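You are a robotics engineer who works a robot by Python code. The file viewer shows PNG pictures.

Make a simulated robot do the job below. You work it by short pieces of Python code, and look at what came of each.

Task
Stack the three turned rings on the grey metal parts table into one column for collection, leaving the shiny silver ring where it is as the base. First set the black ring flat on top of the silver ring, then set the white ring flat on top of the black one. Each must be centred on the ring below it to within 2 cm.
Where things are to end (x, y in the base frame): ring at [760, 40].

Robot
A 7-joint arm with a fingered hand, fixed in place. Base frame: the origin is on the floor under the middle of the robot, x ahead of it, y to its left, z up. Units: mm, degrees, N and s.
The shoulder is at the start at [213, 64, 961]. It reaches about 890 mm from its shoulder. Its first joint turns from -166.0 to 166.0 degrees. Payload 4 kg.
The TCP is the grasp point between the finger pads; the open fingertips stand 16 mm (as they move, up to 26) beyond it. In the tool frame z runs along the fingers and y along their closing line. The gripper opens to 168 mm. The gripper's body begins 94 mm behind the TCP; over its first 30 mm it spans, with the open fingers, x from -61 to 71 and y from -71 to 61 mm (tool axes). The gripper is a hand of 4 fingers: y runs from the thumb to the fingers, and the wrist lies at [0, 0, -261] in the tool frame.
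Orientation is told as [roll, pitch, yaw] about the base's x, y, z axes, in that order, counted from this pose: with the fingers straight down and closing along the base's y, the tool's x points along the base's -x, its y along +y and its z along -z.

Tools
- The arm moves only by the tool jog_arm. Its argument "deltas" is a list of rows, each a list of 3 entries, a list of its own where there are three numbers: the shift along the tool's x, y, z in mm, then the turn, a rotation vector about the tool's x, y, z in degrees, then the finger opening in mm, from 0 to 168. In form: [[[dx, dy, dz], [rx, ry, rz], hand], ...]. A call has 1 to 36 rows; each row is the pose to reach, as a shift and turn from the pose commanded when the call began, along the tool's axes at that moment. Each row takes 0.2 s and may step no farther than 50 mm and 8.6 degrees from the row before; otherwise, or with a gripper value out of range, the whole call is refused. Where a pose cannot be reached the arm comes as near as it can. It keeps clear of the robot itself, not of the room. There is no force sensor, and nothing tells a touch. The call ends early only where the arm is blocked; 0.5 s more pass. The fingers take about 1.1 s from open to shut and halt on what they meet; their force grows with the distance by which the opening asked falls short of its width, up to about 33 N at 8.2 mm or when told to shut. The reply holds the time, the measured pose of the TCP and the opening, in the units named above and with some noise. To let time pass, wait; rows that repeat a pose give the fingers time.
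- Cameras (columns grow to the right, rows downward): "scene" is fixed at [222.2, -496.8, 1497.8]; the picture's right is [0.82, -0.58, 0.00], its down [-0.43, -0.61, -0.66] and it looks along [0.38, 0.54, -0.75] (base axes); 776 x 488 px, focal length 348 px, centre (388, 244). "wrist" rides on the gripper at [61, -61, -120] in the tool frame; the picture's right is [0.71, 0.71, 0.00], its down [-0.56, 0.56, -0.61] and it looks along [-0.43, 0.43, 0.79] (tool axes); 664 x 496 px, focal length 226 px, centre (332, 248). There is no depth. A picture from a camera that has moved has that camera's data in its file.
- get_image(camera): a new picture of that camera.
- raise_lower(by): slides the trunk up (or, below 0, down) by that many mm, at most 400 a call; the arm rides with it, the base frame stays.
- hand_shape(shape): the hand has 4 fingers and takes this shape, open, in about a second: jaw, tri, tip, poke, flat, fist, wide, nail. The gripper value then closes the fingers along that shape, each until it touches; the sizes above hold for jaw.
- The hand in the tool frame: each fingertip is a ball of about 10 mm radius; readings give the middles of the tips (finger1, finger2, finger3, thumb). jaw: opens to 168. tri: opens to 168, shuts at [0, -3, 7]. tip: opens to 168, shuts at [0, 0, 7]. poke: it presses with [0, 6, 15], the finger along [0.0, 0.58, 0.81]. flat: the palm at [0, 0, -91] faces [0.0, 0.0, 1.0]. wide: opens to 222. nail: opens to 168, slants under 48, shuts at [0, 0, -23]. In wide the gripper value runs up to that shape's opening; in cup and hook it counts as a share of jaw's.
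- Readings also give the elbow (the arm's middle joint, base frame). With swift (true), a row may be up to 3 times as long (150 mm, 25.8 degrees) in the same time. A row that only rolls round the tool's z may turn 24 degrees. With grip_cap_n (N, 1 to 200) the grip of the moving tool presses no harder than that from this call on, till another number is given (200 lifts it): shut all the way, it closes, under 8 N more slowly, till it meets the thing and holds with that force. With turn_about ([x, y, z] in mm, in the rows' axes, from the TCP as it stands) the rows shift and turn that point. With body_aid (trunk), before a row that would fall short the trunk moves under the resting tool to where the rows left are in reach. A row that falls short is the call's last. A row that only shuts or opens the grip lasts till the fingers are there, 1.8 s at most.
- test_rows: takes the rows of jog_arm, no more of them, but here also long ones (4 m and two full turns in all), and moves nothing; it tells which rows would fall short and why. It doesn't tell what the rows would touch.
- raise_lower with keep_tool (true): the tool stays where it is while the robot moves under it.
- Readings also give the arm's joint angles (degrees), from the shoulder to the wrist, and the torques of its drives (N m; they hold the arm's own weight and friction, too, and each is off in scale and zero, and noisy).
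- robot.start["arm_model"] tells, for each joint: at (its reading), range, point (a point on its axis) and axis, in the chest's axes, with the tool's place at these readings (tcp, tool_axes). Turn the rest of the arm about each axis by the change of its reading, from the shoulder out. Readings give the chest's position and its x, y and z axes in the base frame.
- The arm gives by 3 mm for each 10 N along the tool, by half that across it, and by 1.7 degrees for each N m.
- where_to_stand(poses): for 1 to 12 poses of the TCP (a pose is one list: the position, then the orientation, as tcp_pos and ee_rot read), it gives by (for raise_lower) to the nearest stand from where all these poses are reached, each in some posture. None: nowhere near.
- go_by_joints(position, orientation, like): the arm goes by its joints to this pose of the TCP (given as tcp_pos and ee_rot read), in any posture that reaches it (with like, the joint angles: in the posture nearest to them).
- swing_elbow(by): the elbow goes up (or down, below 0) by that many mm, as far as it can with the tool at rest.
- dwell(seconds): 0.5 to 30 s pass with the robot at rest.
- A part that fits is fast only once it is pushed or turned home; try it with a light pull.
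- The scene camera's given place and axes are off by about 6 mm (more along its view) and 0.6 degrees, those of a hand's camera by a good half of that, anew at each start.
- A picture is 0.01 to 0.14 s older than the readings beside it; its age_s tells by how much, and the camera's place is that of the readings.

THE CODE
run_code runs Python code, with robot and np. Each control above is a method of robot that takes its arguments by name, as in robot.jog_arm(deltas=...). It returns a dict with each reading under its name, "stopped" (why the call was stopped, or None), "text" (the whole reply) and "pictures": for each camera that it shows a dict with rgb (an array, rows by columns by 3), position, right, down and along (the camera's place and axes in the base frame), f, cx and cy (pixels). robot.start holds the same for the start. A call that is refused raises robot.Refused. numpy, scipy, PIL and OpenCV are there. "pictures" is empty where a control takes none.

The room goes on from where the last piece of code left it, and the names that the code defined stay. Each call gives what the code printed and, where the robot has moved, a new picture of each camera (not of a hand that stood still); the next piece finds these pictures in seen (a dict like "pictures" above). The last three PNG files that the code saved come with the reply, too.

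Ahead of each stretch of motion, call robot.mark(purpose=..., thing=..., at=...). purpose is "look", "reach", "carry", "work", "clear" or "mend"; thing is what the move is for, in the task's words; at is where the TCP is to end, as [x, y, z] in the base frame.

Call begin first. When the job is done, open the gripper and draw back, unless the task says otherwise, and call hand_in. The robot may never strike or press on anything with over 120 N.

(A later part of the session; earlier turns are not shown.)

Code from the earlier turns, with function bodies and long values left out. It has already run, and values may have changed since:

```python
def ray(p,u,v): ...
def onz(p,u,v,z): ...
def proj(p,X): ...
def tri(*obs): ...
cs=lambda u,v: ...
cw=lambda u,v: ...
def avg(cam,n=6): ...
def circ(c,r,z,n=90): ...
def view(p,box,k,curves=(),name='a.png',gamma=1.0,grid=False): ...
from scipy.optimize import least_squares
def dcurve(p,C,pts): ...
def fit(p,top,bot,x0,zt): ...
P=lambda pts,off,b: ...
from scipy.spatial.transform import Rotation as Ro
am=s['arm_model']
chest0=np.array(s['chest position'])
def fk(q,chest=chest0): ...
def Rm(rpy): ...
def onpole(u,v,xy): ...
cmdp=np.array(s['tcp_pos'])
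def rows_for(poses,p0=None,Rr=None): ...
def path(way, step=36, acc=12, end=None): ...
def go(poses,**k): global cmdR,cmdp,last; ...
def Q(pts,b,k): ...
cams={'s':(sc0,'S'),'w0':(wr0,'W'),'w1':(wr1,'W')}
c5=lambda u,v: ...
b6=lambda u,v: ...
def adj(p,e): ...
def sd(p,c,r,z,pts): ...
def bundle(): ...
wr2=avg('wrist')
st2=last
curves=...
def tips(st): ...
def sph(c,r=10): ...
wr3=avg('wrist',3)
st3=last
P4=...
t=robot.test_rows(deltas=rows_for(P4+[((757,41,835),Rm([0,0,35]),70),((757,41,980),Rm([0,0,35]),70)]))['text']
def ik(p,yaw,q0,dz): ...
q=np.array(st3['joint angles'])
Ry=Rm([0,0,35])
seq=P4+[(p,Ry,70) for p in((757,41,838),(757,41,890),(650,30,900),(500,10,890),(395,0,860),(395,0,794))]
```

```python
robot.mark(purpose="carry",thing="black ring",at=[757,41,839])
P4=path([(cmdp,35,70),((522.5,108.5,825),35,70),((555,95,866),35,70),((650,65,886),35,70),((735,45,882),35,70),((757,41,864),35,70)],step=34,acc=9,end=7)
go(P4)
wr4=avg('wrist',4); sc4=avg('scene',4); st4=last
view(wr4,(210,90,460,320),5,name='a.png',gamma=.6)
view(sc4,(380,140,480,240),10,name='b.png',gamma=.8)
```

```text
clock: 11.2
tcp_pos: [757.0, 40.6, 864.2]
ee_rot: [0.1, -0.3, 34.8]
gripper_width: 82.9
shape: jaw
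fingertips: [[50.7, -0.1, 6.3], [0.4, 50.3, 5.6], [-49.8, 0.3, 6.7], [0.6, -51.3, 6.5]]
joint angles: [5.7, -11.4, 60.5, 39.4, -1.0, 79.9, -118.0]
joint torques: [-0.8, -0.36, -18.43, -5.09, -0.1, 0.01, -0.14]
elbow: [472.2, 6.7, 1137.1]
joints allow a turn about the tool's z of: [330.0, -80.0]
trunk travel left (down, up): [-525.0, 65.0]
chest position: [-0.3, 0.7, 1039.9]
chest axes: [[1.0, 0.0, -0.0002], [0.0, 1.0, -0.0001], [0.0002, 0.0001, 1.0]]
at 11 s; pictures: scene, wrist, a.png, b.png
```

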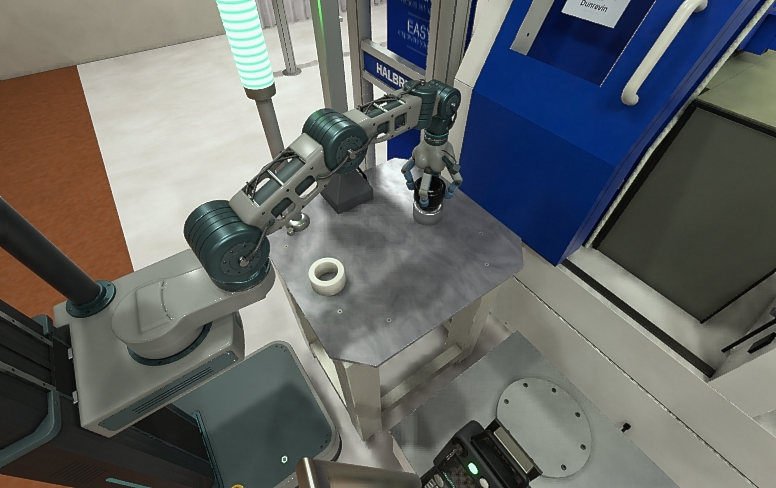

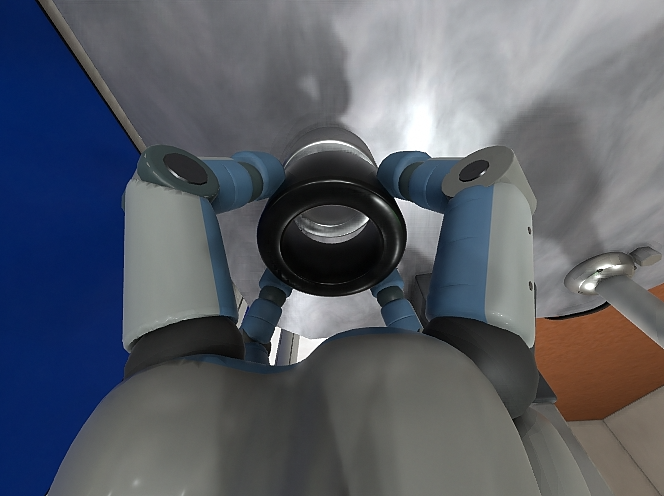

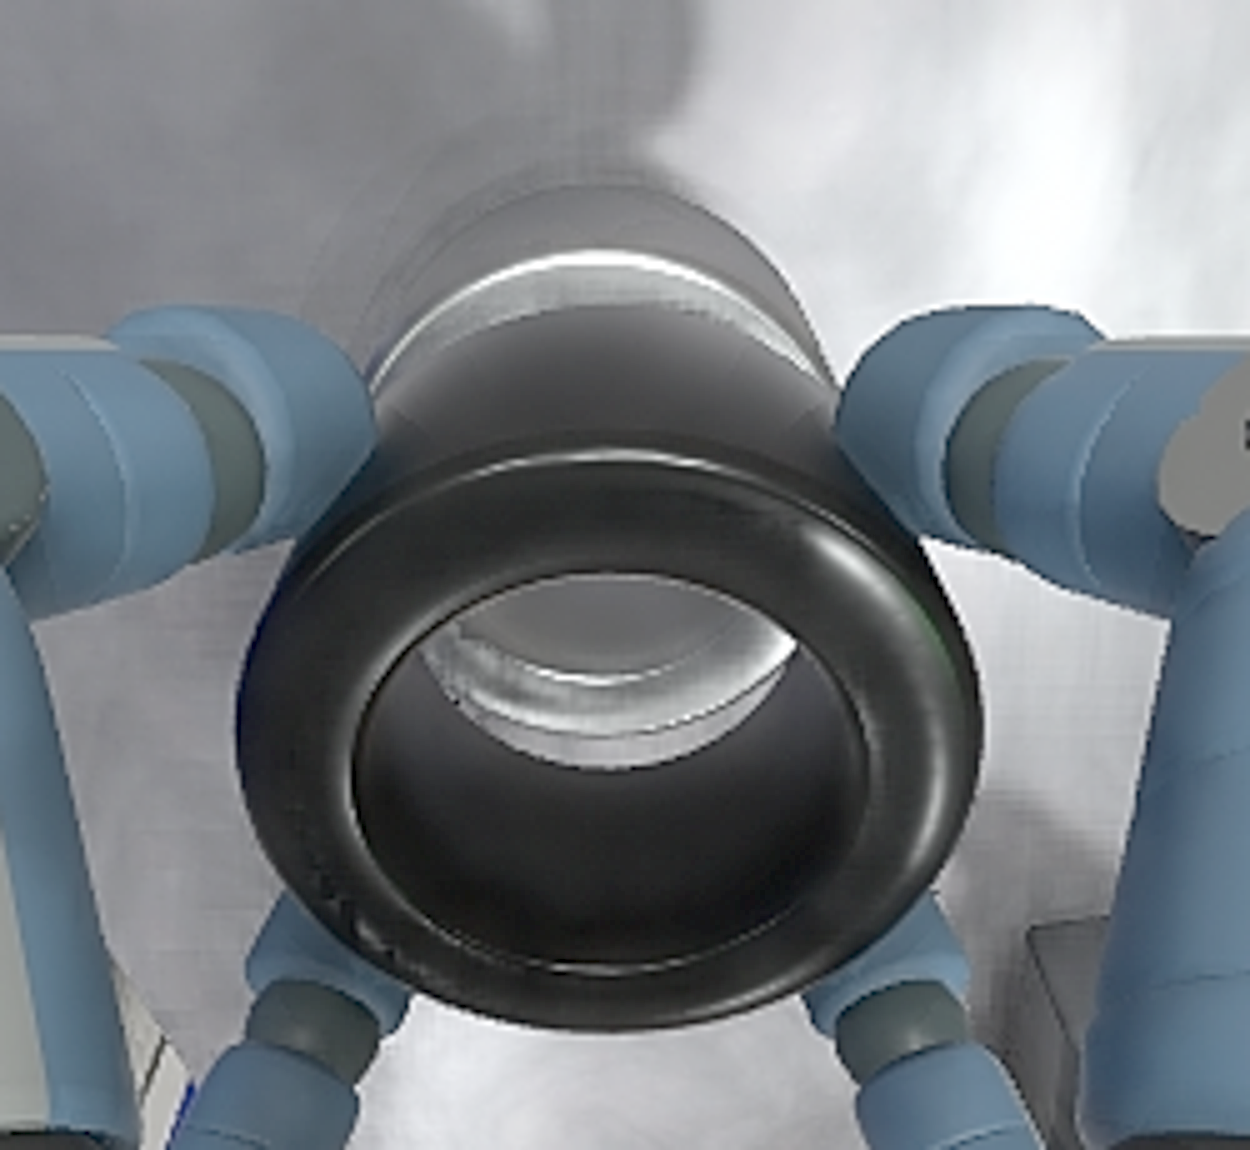

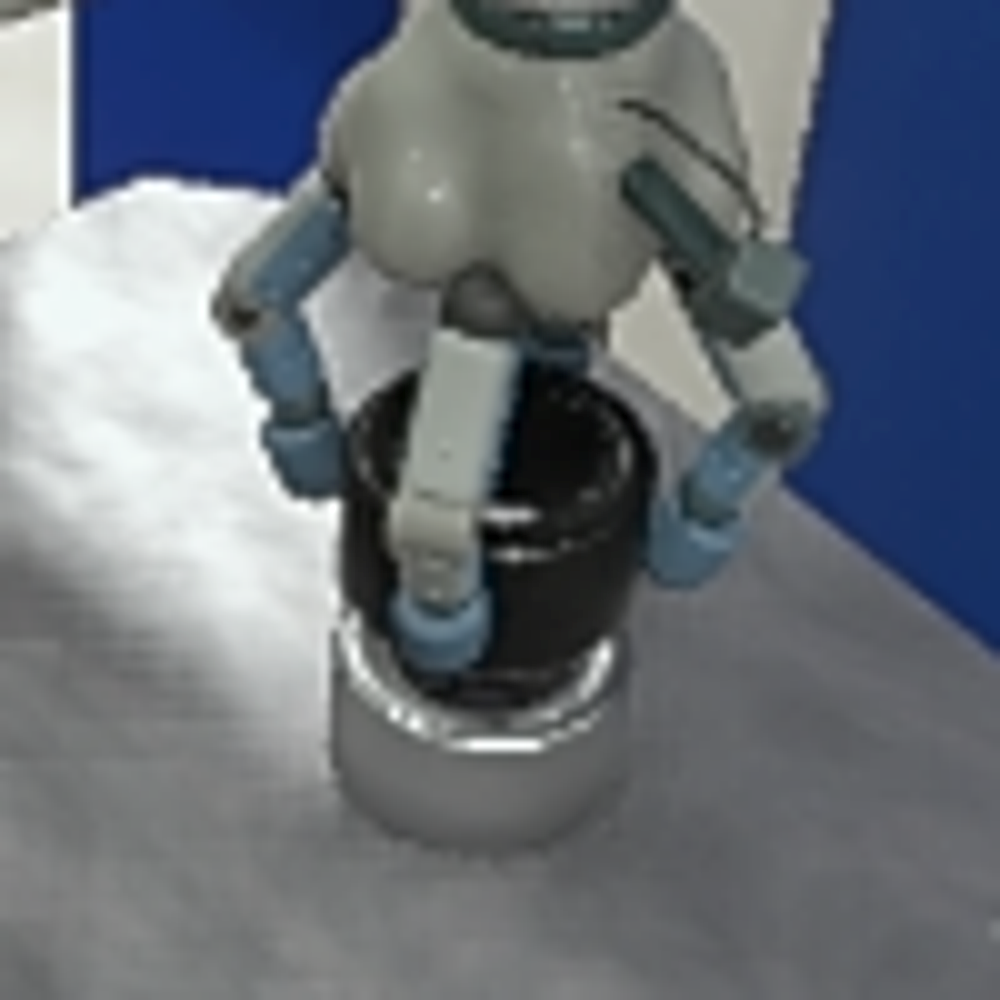

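```python
b=(210,90)
sT=Q([(600,246),(500,268),(420,325),(700,270),(780,330),(600,738),(520,726),(700,720),(760,685)],b,5)
sB=Q([(600,183),(500,205),(700,205),(770,270)],b,5)
kT=Q([(235,735),(265,865),(400,990),(610,1032),(820,985),(945,870),(985,735),(610,440),(400,495),(820,495)],b,5)
kB=Q([(610,303),(510,322),(710,325),(440,365),(780,372)],b,5)
cams['w4']=(wr4,'W'); curves+=[('w4','S','top',sT),('w4','S','bot',sB)]
X,C,zt,G=bundle()
def fitring(p,T,B,r,x0):
    f=lambda x:np.r_[sd(p,x[:2],r,x[2]-1,T),sd(p,x[:2],r,x[3]+1,B)]
    R=least_squares(f,x0); return R.x.round(1),np.abs(R.fun).max().round(2)
for r in(42.5,43.2):
    print(r,'S',fitring(C['w4'],sT,sB,r,[757,41,806,761]),'B',fitring(C['w4'],kT,kB,r,[757,41,876,831]))
print(wr3['position'],wr4['position'],wr4['position']-wr3['position'])
```

```text
rms 0.87 cam [  3.65   5.53 -16.74  -0.34   0.36  -0.04   0.85   1.13   1.78  -0.69
  -0.06   0.17]
zt 760.1 3.5
W [394.   -1.2  44.4  43.1] [1.9 2.1 0.2 1.2]
B [521.6 108.5  43.3  46.8] [1.7 2.  0.3 1. ]
S [759.2  40.   43.7  46.7] [1.8 1.9 0.2 0.6]
{'c1': [305.0, 276.0, 760.0], 'c2': [379.0, 343.0, 760.0], 'screw': [356.0, 173.0, 760.0], 'postc': [539.0, 201.0, 760.0], 'bolt': [388.0, 210.0, 774.0], 'yel': [397.0, 269.0, 773.0], 'screw2': [869.0, 185.0, 760.0]}
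42.5 S (array([758.9,  38.2, 810.7, 760.8]), np.float64(1.28)) B (array([757. ,  37.9, 882. , 838.9]), np.float64(2.19))
43.2 S (array([759.2,  39.6, 807.9, 757.2]), np.float64(1.28)) B (array([757.3,  39.2, 880.4, 836.6]), np.float64(2.19))
[507.4  24.8 911.7] [742.5 -45.9 982.8] [235.1 -70.7  71.1]
at 11 s; pictures: none, as the robot has not moved
```

```python
pB=np.array([758.8,41.3,836.5])
robot.mark(purpose="carry",thing="black ring",at=pB.tolist())
P5=path([(cmdp,35,70),((758.6,41.3,850),35,70),(pB,35,70)],step=10,acc=6,end=2)
print([p.round(1).tolist() for p,_,_ in P5])
go(P5)
wr5=avg('wrist',4); sc5=avg('scene',4); st5=last
view(wr5,(210,90,460,320),5,name='a.png',gamma=.6)
view(sc5,(380,140,480,240),10,name='b.png',gamma=.8)
print(wr5['position']-wr4['position'])
```

```text
[[757.6, 41.1, 860.1], [758.5, 41.3, 852.7], [758.7, 41.3, 846.3], [758.8, 41.3, 841.5], [758.8, 41.3, 838.2], [758.8, 41.3, 836.5]]
clock: 13.0
tcp_pos: [757.5, 39.5, 838.8]
ee_rot: [0.2, -0.4, 34.9]
gripper_width: 82.8
shape: jaw
fingertips: [[50.7, -0.1, 6.3], [0.4, 50.3, 5.6], [-49.8, 0.3, 6.7], [0.6, -51.3, 6.5]]
joint angles: [6.0, -11.8, 62.4, 41.0, -1.5, 76.5, -117.6]
joint torques: [-1.71, -0.26, -15.75, -3.62, -0.31, 0.14, -0.02]
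elbow: [472.2, 8.1, 1128.4]
joints allow a turn about the tool's z of: [330.0, -90.0]
trunk travel left (down, up): [-525.0, 65.0]
chest position: [-0.6, 0.6, 1039.9]
chest axes: [[1.0, -0.0001, 0.0002], [0.0001, 1.0, 0.0], [-0.0002, 0.0, 1.0]]
[ -0.5   1.3 -26.4]
at 13 s; pictures: scene, wrist, a.png, b.png
```

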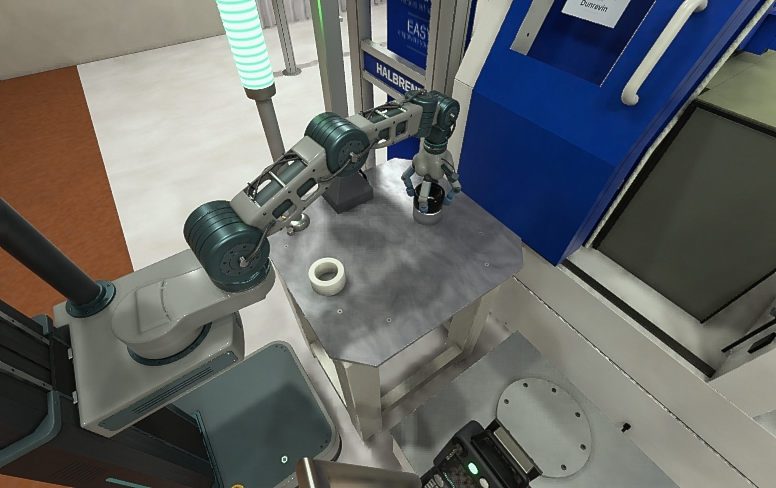

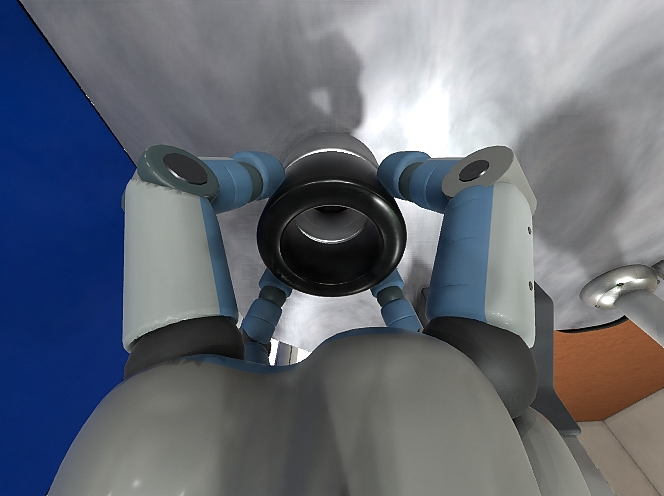

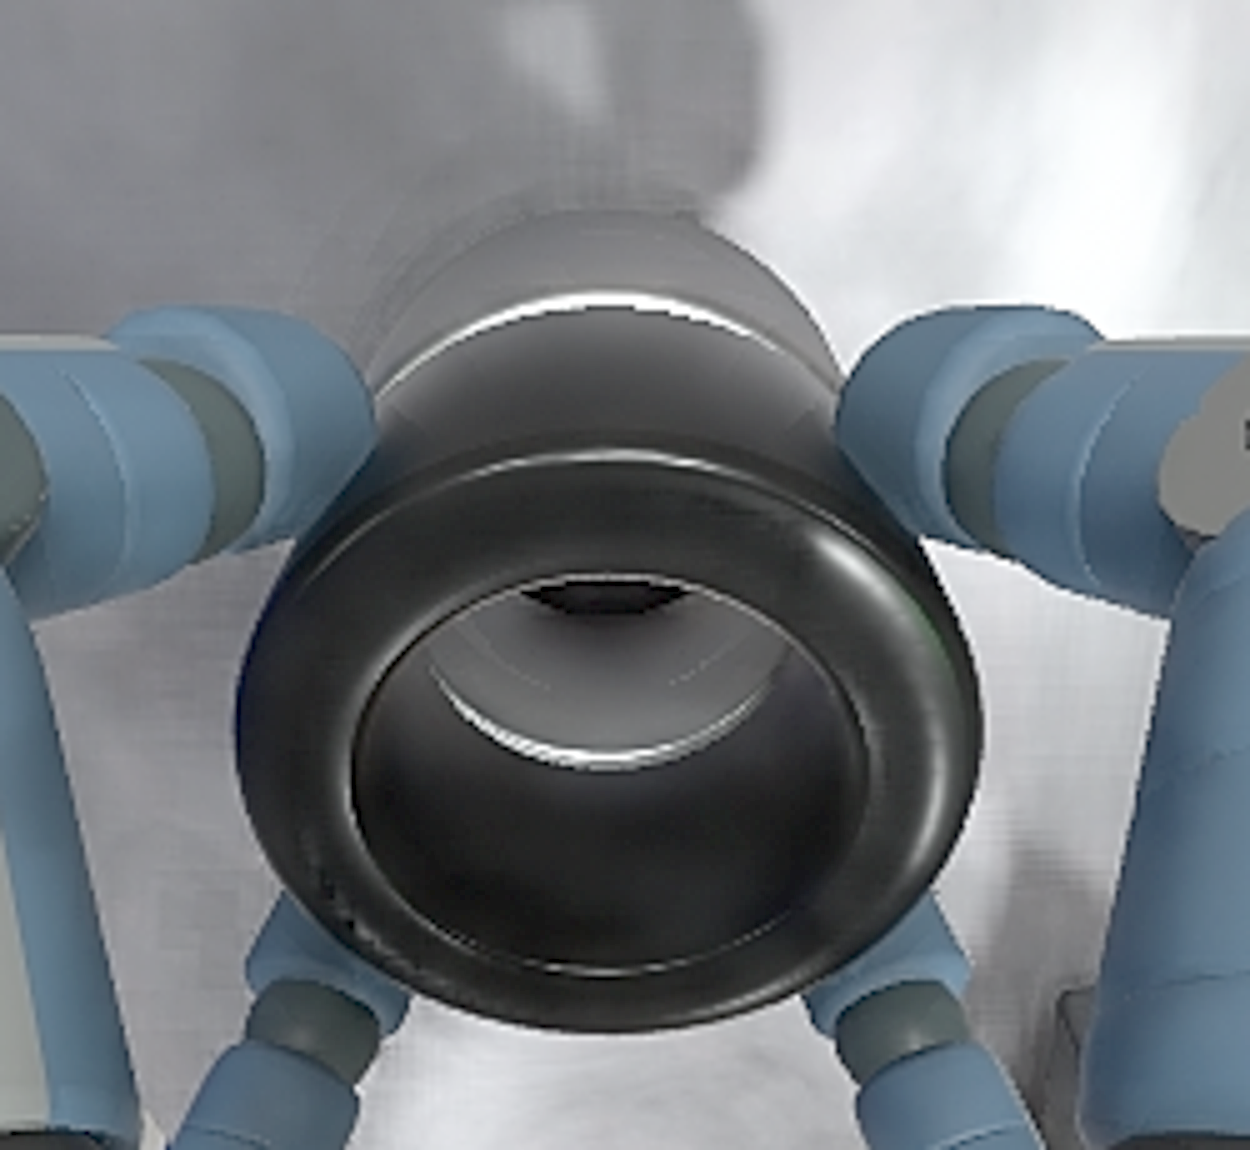

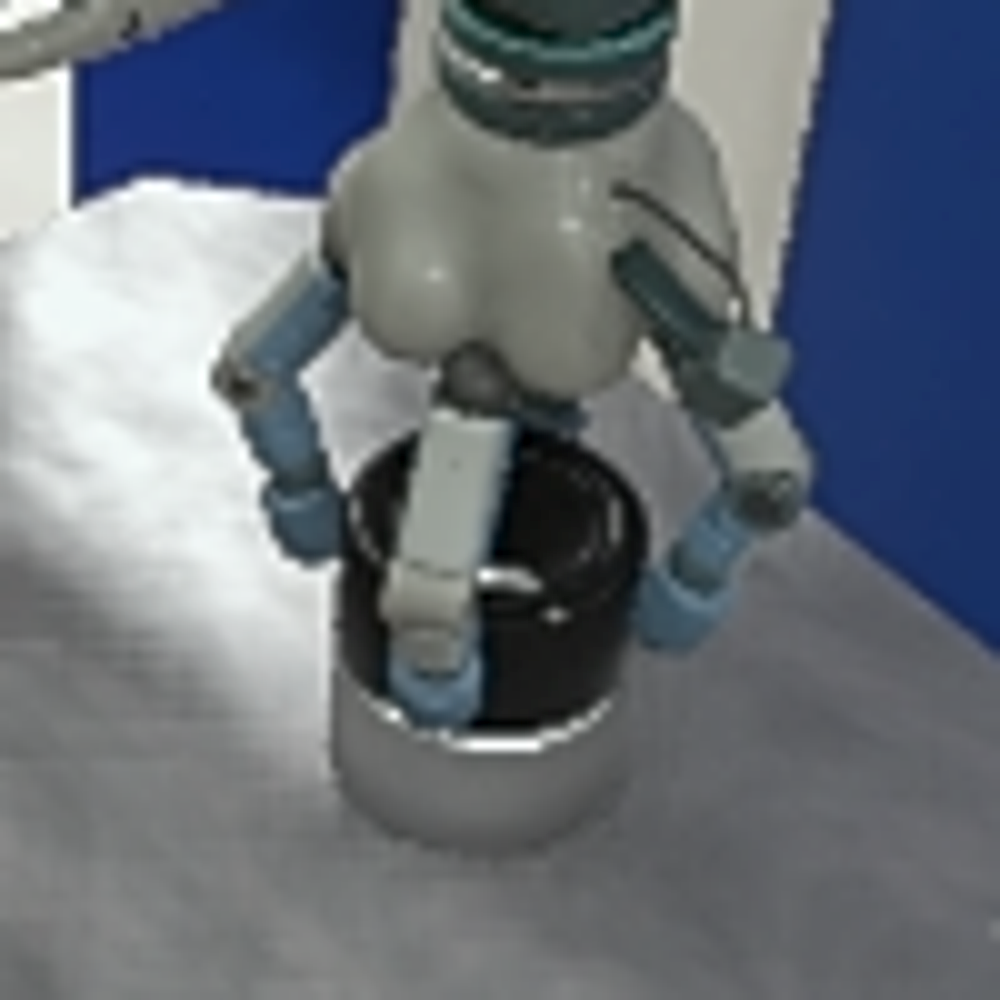

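```python
Ry=Rm([0,0,35])
up=np.array([757.5,41,888])
robot.mark(purpose="clear",thing="black ring",at=up.tolist())
P6=[(pB,Ry,112)]+path([(pB,35,112),((758.5,41.2,860),35,120),(up,35,124)],step=24,acc=10,end=14)
go(P6)
robot.mark(purpose="reach",thing="white ring",at=[394,-1,794])
P7=path([(cmdp,35,124),((720,37,900),35,124),((590,21,902),35,124),((440,4,882),35,124),((394.5,-.5,850),35,124)],step=40,acc=13,end=9)
t=robot.test_rows(deltas=rows_for(P7+[((394.5,-.5,792),Ry,112)]))['text'];print(t)
if t.startswith('every row') and last['stopped'] is None and last['gripper_width']>110:
    go(P7)
    wr7=avg('wrist',4); sc7=avg('scene',4); st7=last
    view(wr7,(210,90,460,320),5,name='a.png',gamma=1.2)
    view(sc7,(260,150,480,330),6,name='b.png',gamma=.8)
```

```text
clock: 15.3
tcp_pos: [758.1, 40.2, 887.4]
ee_rot: [0.0, -0.4, 34.9]
gripper_width: 120.7
shape: jaw
fingertips: [[71.3, -0.2, 6.4], [0.2, 71.1, 6.1], [-71.4, 0.4, 6.6], [0.6, -71.4, 5.3]]
joint angles: [4.3, -9.7, 59.9, 35.9, -1.5, 84.0, -117.9]
joint torques: [-0.95, -0.23, -17.32, -4.85, -0.11, 0.09, -0.1]
elbow: [469.1, 8.3, 1140.1]
joints allow a turn about the tool's z of: [320.0, -70.0]
trunk travel left (down, up): [-525.0, 65.0]
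chest position: [-0.3, 0.7, 1039.9]
chest axes: [[1.0, 0.0, -0.0001], [0.0, 1.0, -0.0001], [0.0001, 0.0001, 1.0]]
every row is in reach
fingertips at the last pose, as now bent (base frame): [[336.0, -42.0, 784.0], [354.0, 57.0, 785.0], [453.0, 40.0, 785.0], [435.0, -59.0, 785.0]]
clock: 18.4
tcp_pos: [396.5, -0.3, 847.1]
ee_rot: [0.0, -0.4, 34.8]
gripper_width: 121.0
shape: jaw
fingertips: [[71.3, -0.2, 6.4], [0.2, 71.1, 6.1], [-71.4, 0.4, 6.6], [0.6, -71.4, 5.3]]
joint angles: [36.0, -61.5, -5.6, 145.7, -0.1, 39.6, -99.1]
joint torques: [-1.95, 0.24, -5.16, -3.16, -0.22, 0.1, -0.1]
elbow: [202.7, -94.9, 1306.5]
joints allow a turn about the tool's z of: [270.0, -70.0]
trunk travel left (down, up): [-525.0, 65.0]
chest position: [-0.3, 0.7, 1040.3]
chest axes: [[1.0, 0.0, -0.0001], [0.0, 1.0, -0.0001], [0.0001, 0.0001, 1.0]]
at 18 s; pictures: scene, wrist, a.png, b.png
```

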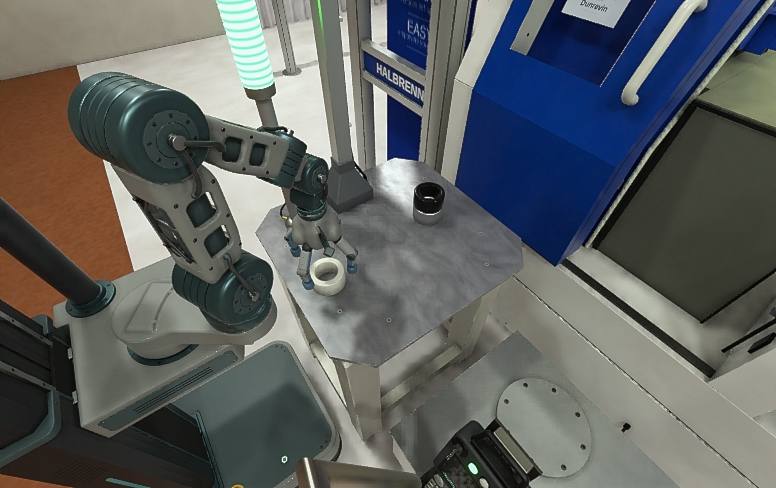

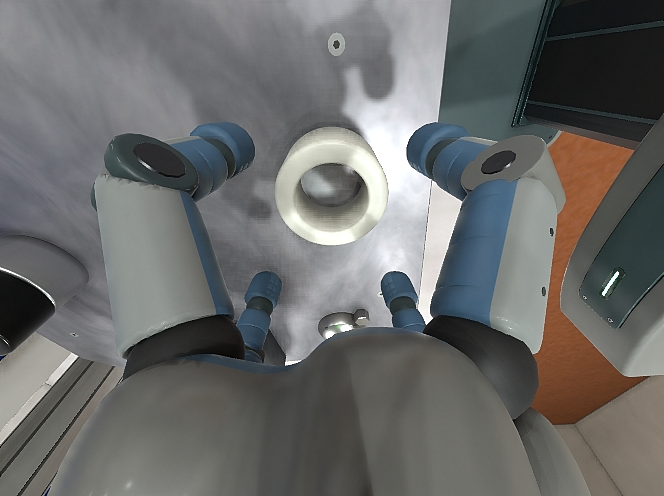

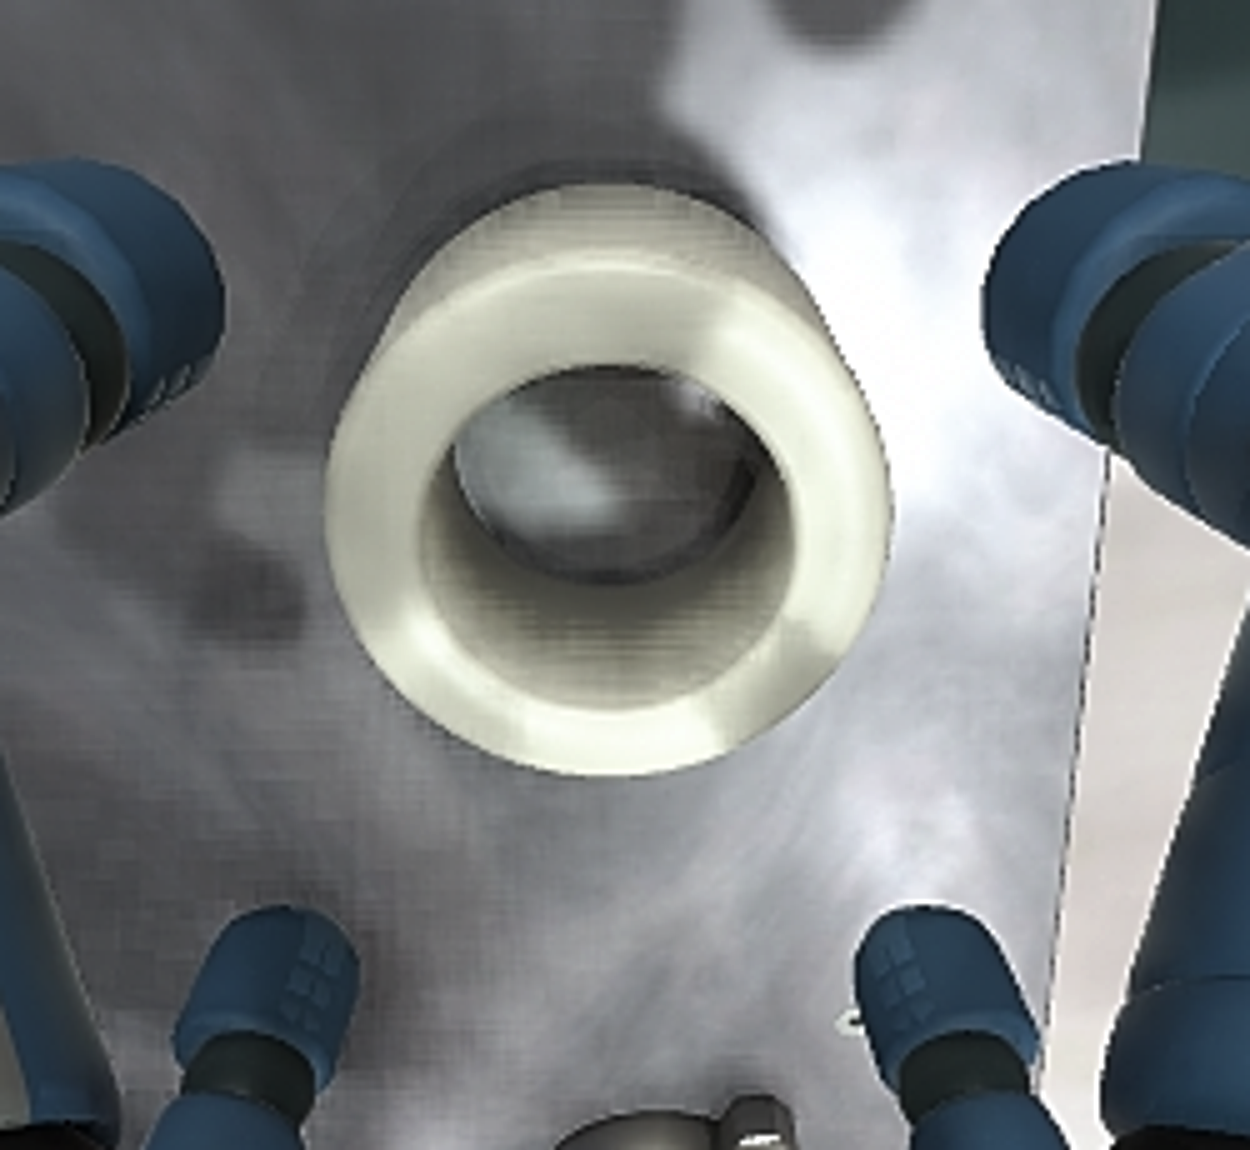

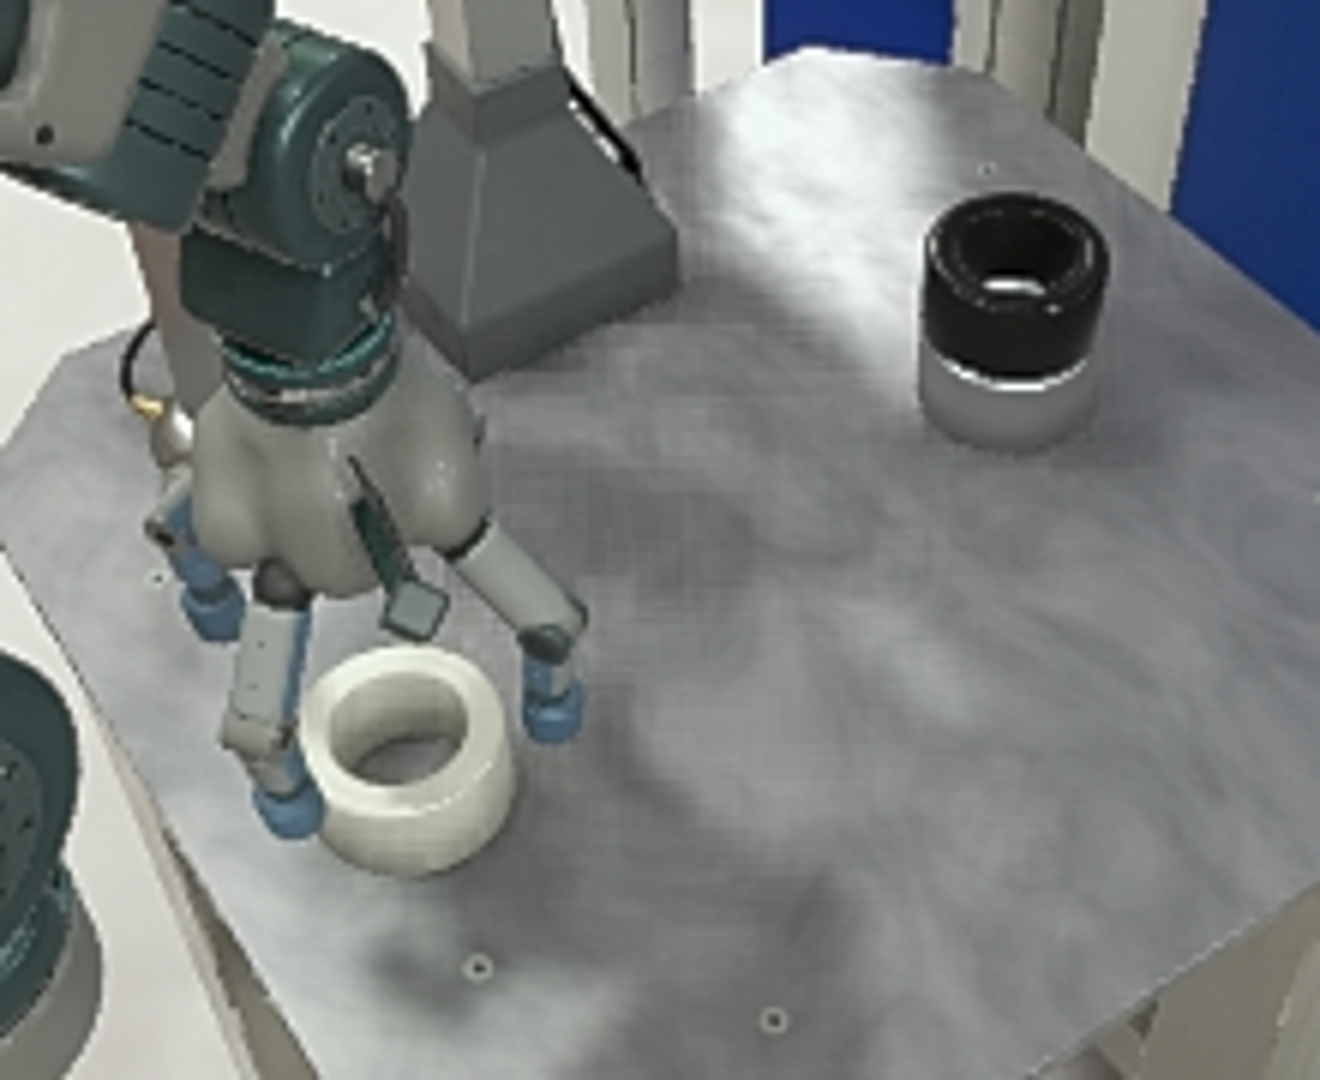

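```python
wT=Q([(323,515),(360,645),(460,738),(615,778),(770,728),(860,640),(893,510),(610,250),(450,302),(770,302)],b,5)
wB=Q([(610,182),(500,207),(720,212),(430,270),(790,275)],b,5)
cams['w7']=(wr7,'W'); curves+=[('w7','W','top',wT),('w7','W','bot',wB)]
X,C,zt,G=bundle()
print(fitring(C['w7'],wT,wB,43.2,[395,0,806,761]))
for w,s_ in((wr2,st2),(wr3,st3),(wr4,st4),(wr7,st7)):
    M=np.stack([w['right'],w['down'],w['along']],1)
    print((M.T@(np.array(s_['tcp_pos'])-w['position'])).round(1), (w['position']+M@[0,-4.2,148]).round(1), s_['tcp_pos'])
```

```text
rms 0.91 cam [  4.86   2.82 -15.66  -0.52   0.31  -0.11   0.41   1.09   2.7   -0.55
   0.02   0.12]
zt 759.0 3.8
W [394.6  -1.8  44.3  44.9] [1.8 2.1 0.2 1.2]
B [521.8 108.2  43.3  47.1] [1.6 1.9 0.3 1. ]
S [759.6  40.1  43.7  46.7] [1.7 1.9 0.2 0.6]
{'c1': [305.0, 275.0, 759.0], 'c2': [379.0, 342.0, 759.0], 'screw': [356.0, 173.0, 759.0], 'postc': [539.0, 200.0, 759.0], 'bolt': [389.0, 209.0, 773.0], 'yel': [397.0, 269.0, 772.0], 'screw2': [868.0, 184.0, 759.0]}
(array([394.3,  -3.8, 808.2, 761.7]), np.float64(0.96))
[ -1.5  -6.  146.6] [519.2 113.5 858. ] [520.3, 110.9, 858.0]
[  2.   -6.9 147.4] [523.3 111.5 792.7] [520.9, 109.4, 791.6]
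[  1.4  -4.3 147.4] [758.5  40.7 863.8] [757.0, 40.6, 864.2]
[ -1.1  -5.5 148.8] [3.955e+02 4.000e-01 8.486e+02] [396.5, -0.3, 847.1]
at 18 s; pictures: none, as the robot has not moved
```

```python
gW=np.array([394.0,-2.2,794])
robot.mark(purpose="reach",thing="white ring",at=gW.tolist())
P8=path([(cmdp,35,124),((394.1,-2,825),35,118),(gW,35,112)],step=24,acc=10,end=6)
P8.append((gW,Ry,70))
go(P8)
wr8=avg('wrist',3); sc8=avg('scene',3); st8=last
view(wr8,(210,90,460,320),5,name='a.png',gamma=1.2)
view(sc8,(260,150,480,330),6,name='b.png',gamma=.8)
print(wr8['position'],tips(st8).round(1))
```

```text
clock: 21.0
tcp_pos: [395.3, -3.0, 792.1]
ee_rot: [0.1, -0.3, 34.8]
gripper_width: 82.6
shape: jaw
fingertips: [[52.0, -0.5, 7.4], [0.3, 50.2, 6.7], [-48.0, 0.6, 6.6], [0.2, -50.4, 6.1]]
joint angles: [48.1, -76.4, 11.8, 140.6, -0.2, 27.3, -96.3]
joint torques: [-1.08, -0.08, -7.84, -2.13, -0.18, 0.07, -0.05]
elbow: [250.1, -80.1, 1291.3]
joints allow a turn about the tool's z of: [270.0, -70.0]
trunk travel left (down, up): [-525.0, 65.0]
chest position: [0.7, -0.4, 1041.9]
chest axes: [[1.0, 0.0, -0.0001], [0.0, 1.0, 0.0], [0.0001, 0.0, 1.0]]
[378.5 -87.2 912.1] [[352.9 -33.1 784.4]
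 [366.4  38.1 785.5]
 [434.4  24.9 785.8]
 [423.9 -44.5 785.9]]
at 21 s; pictures: scene, wrist, a.png, b.png
```

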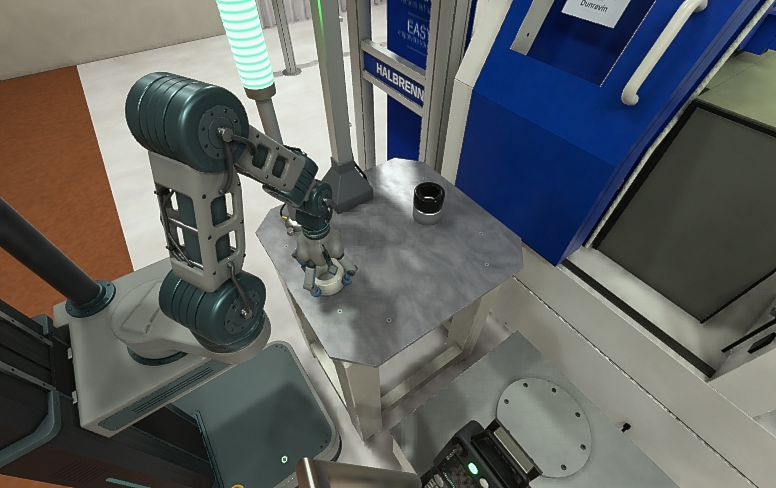

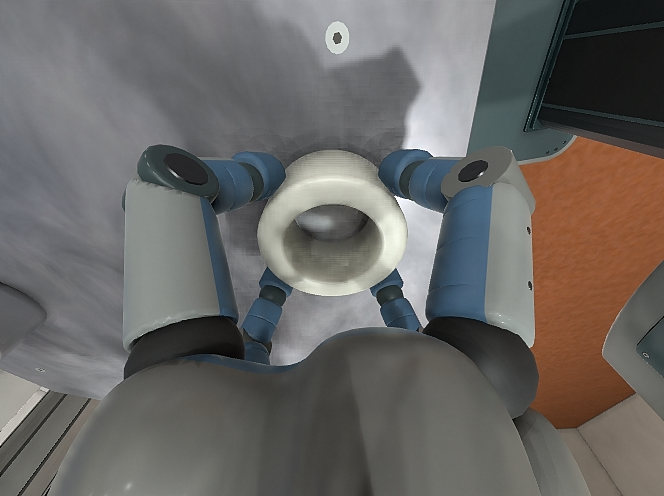

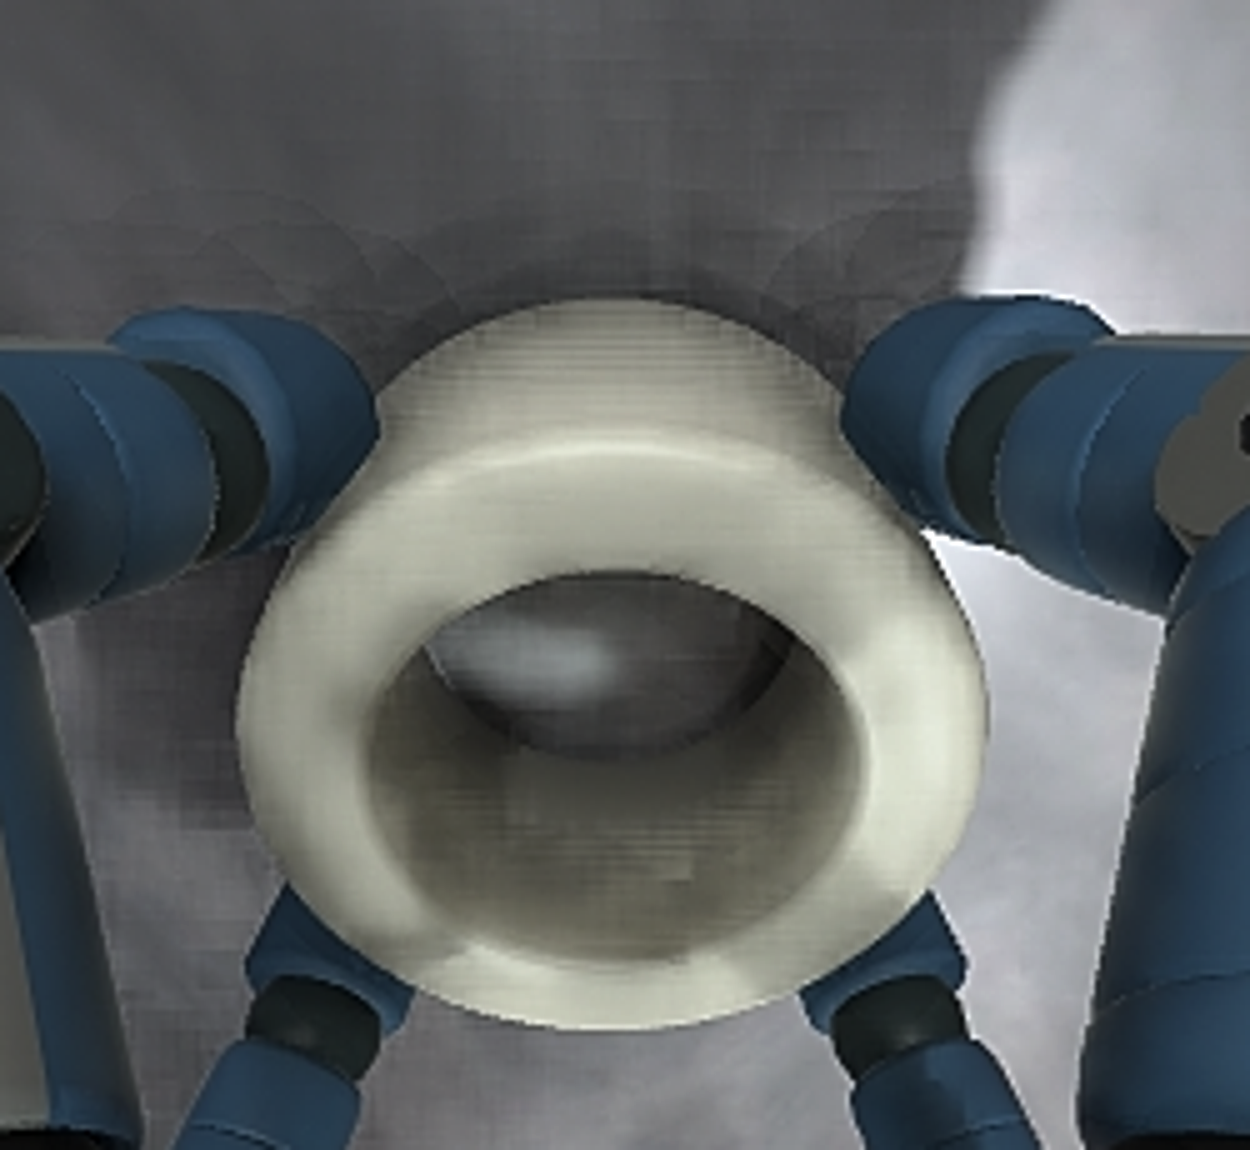

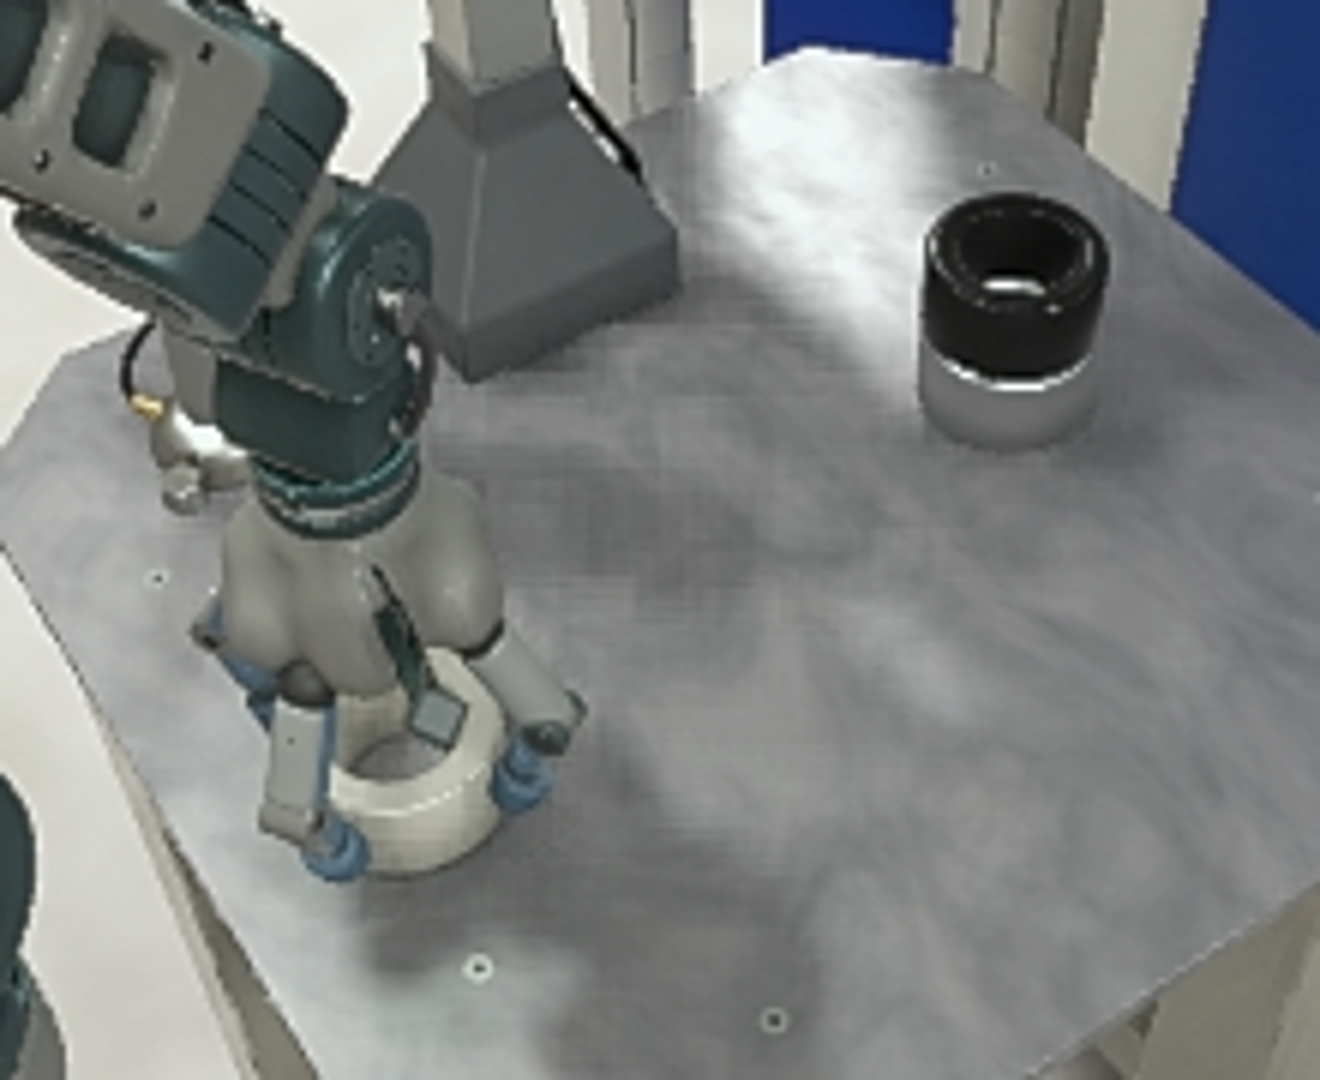

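```python
robot.mark(purpose="carry",thing="white ring",at=[759,41,882])
r=robot.raise_lower(by=50); print(r['text'])
dz=r['chest position'][2]-st8['chest position'][2]
cmdp=cmdp+[0,0,dz]; print(cmdp)
P9=path([(cmdp,35,70),((420,1,875),35,70),((510,13,912),35,70),((640,28,930),35,70),((735,39,927),35,70),((759,41.3,908),35,70)],step=38,acc=10,end=7)
t=robot.test_rows(deltas=rows_for(P9+[((759,41,880),Ry,70),((758,41,940),Ry,70)]))['text'];print(t)
if t.startswith('every row') and r['stopped'] is None and 78<r['gripper_width']<90 and np.linalg.norm(cmdp-r['tcp_pos'])<8:
    go(P9)
    wr9=avg('wrist',4); sc9=avg('scene',4); st9=last
    view(wr9,(210,90,460,320),5,name='a.png',gamma=.7)
    view(sc9,(380,130,480,230),10,name='b.png',gamma=.8)
    print(wr9['position'],wr9['position']-wr8['position'])
```

```text
clock: 22.2
tcp_pos: [393.5, -3.1, 842.3]
ee_rot: [0.1, -0.3, 34.8]
gripper_width: 82.6
shape: jaw
fingertips: [[52.0, -0.5, 7.4], [0.3, 50.2, 6.7], [-48.0, 0.6, 6.6], [0.2, -50.4, 6.1]]
joint angles: [50.5, -79.0, 12.8, 139.2, -0.1, 27.8, -96.1]
joint torques: [-1.4, -0.33, -8.97, -2.51, -0.15, 0.15, -0.05]
elbow: [246.3, -81.3, 1339.5]
trunk travel left (down, up): [-575.0, 15.0]
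chest position: [0.7, 0.7, 1090.8]
chest axes: [[1.0, 0.0, 0.0], [0.0, 1.0, 0.0001], [0.0, -0.0001, 1.0]]
[394.   -2.2 842.9]
every row is in reach
fingertips at the last pose, as now bent (base frame): [[715.0, 10.0, 933.0], [729.0, 81.0, 934.0], [798.0, 68.0, 935.0], [787.0, -1.0, 934.0]]
clock: 25.7
tcp_pos: [760.5, 40.4, 907.8]
ee_rot: [0.1, -0.3, 34.8]
gripper_width: 82.6
shape: jaw
fingertips: [[52.0, -0.5, 7.4], [0.3, 50.2, 6.7], [-48.9, 0.3, 7.0], [0.2, -50.4, 6.1]]
joint angles: [9.7, -16.6, 63.5, 34.8, -1.1, 81.5, -116.6]
joint torques: [-0.81, -0.33, -18.56, -4.96, -0.07, 0.0, -0.13]
elbow: [473.3, 2.8, 1178.4]
joints allow a turn about the tool's z of: [320.0, -80.0]
trunk travel left (down, up): [-575.0, 15.0]
chest position: [-0.6, -0.1, 1091.2]
chest axes: [[1.0, 0.0, -0.0002], [0.0, 1.0, -0.0001], [0.0002, 0.0001, 1.0]]
[ 744.5  -45.1 1027.8] [366.   42.1 115.7]
at 26 s; pictures: scene, wrist, a.png, b.png
```

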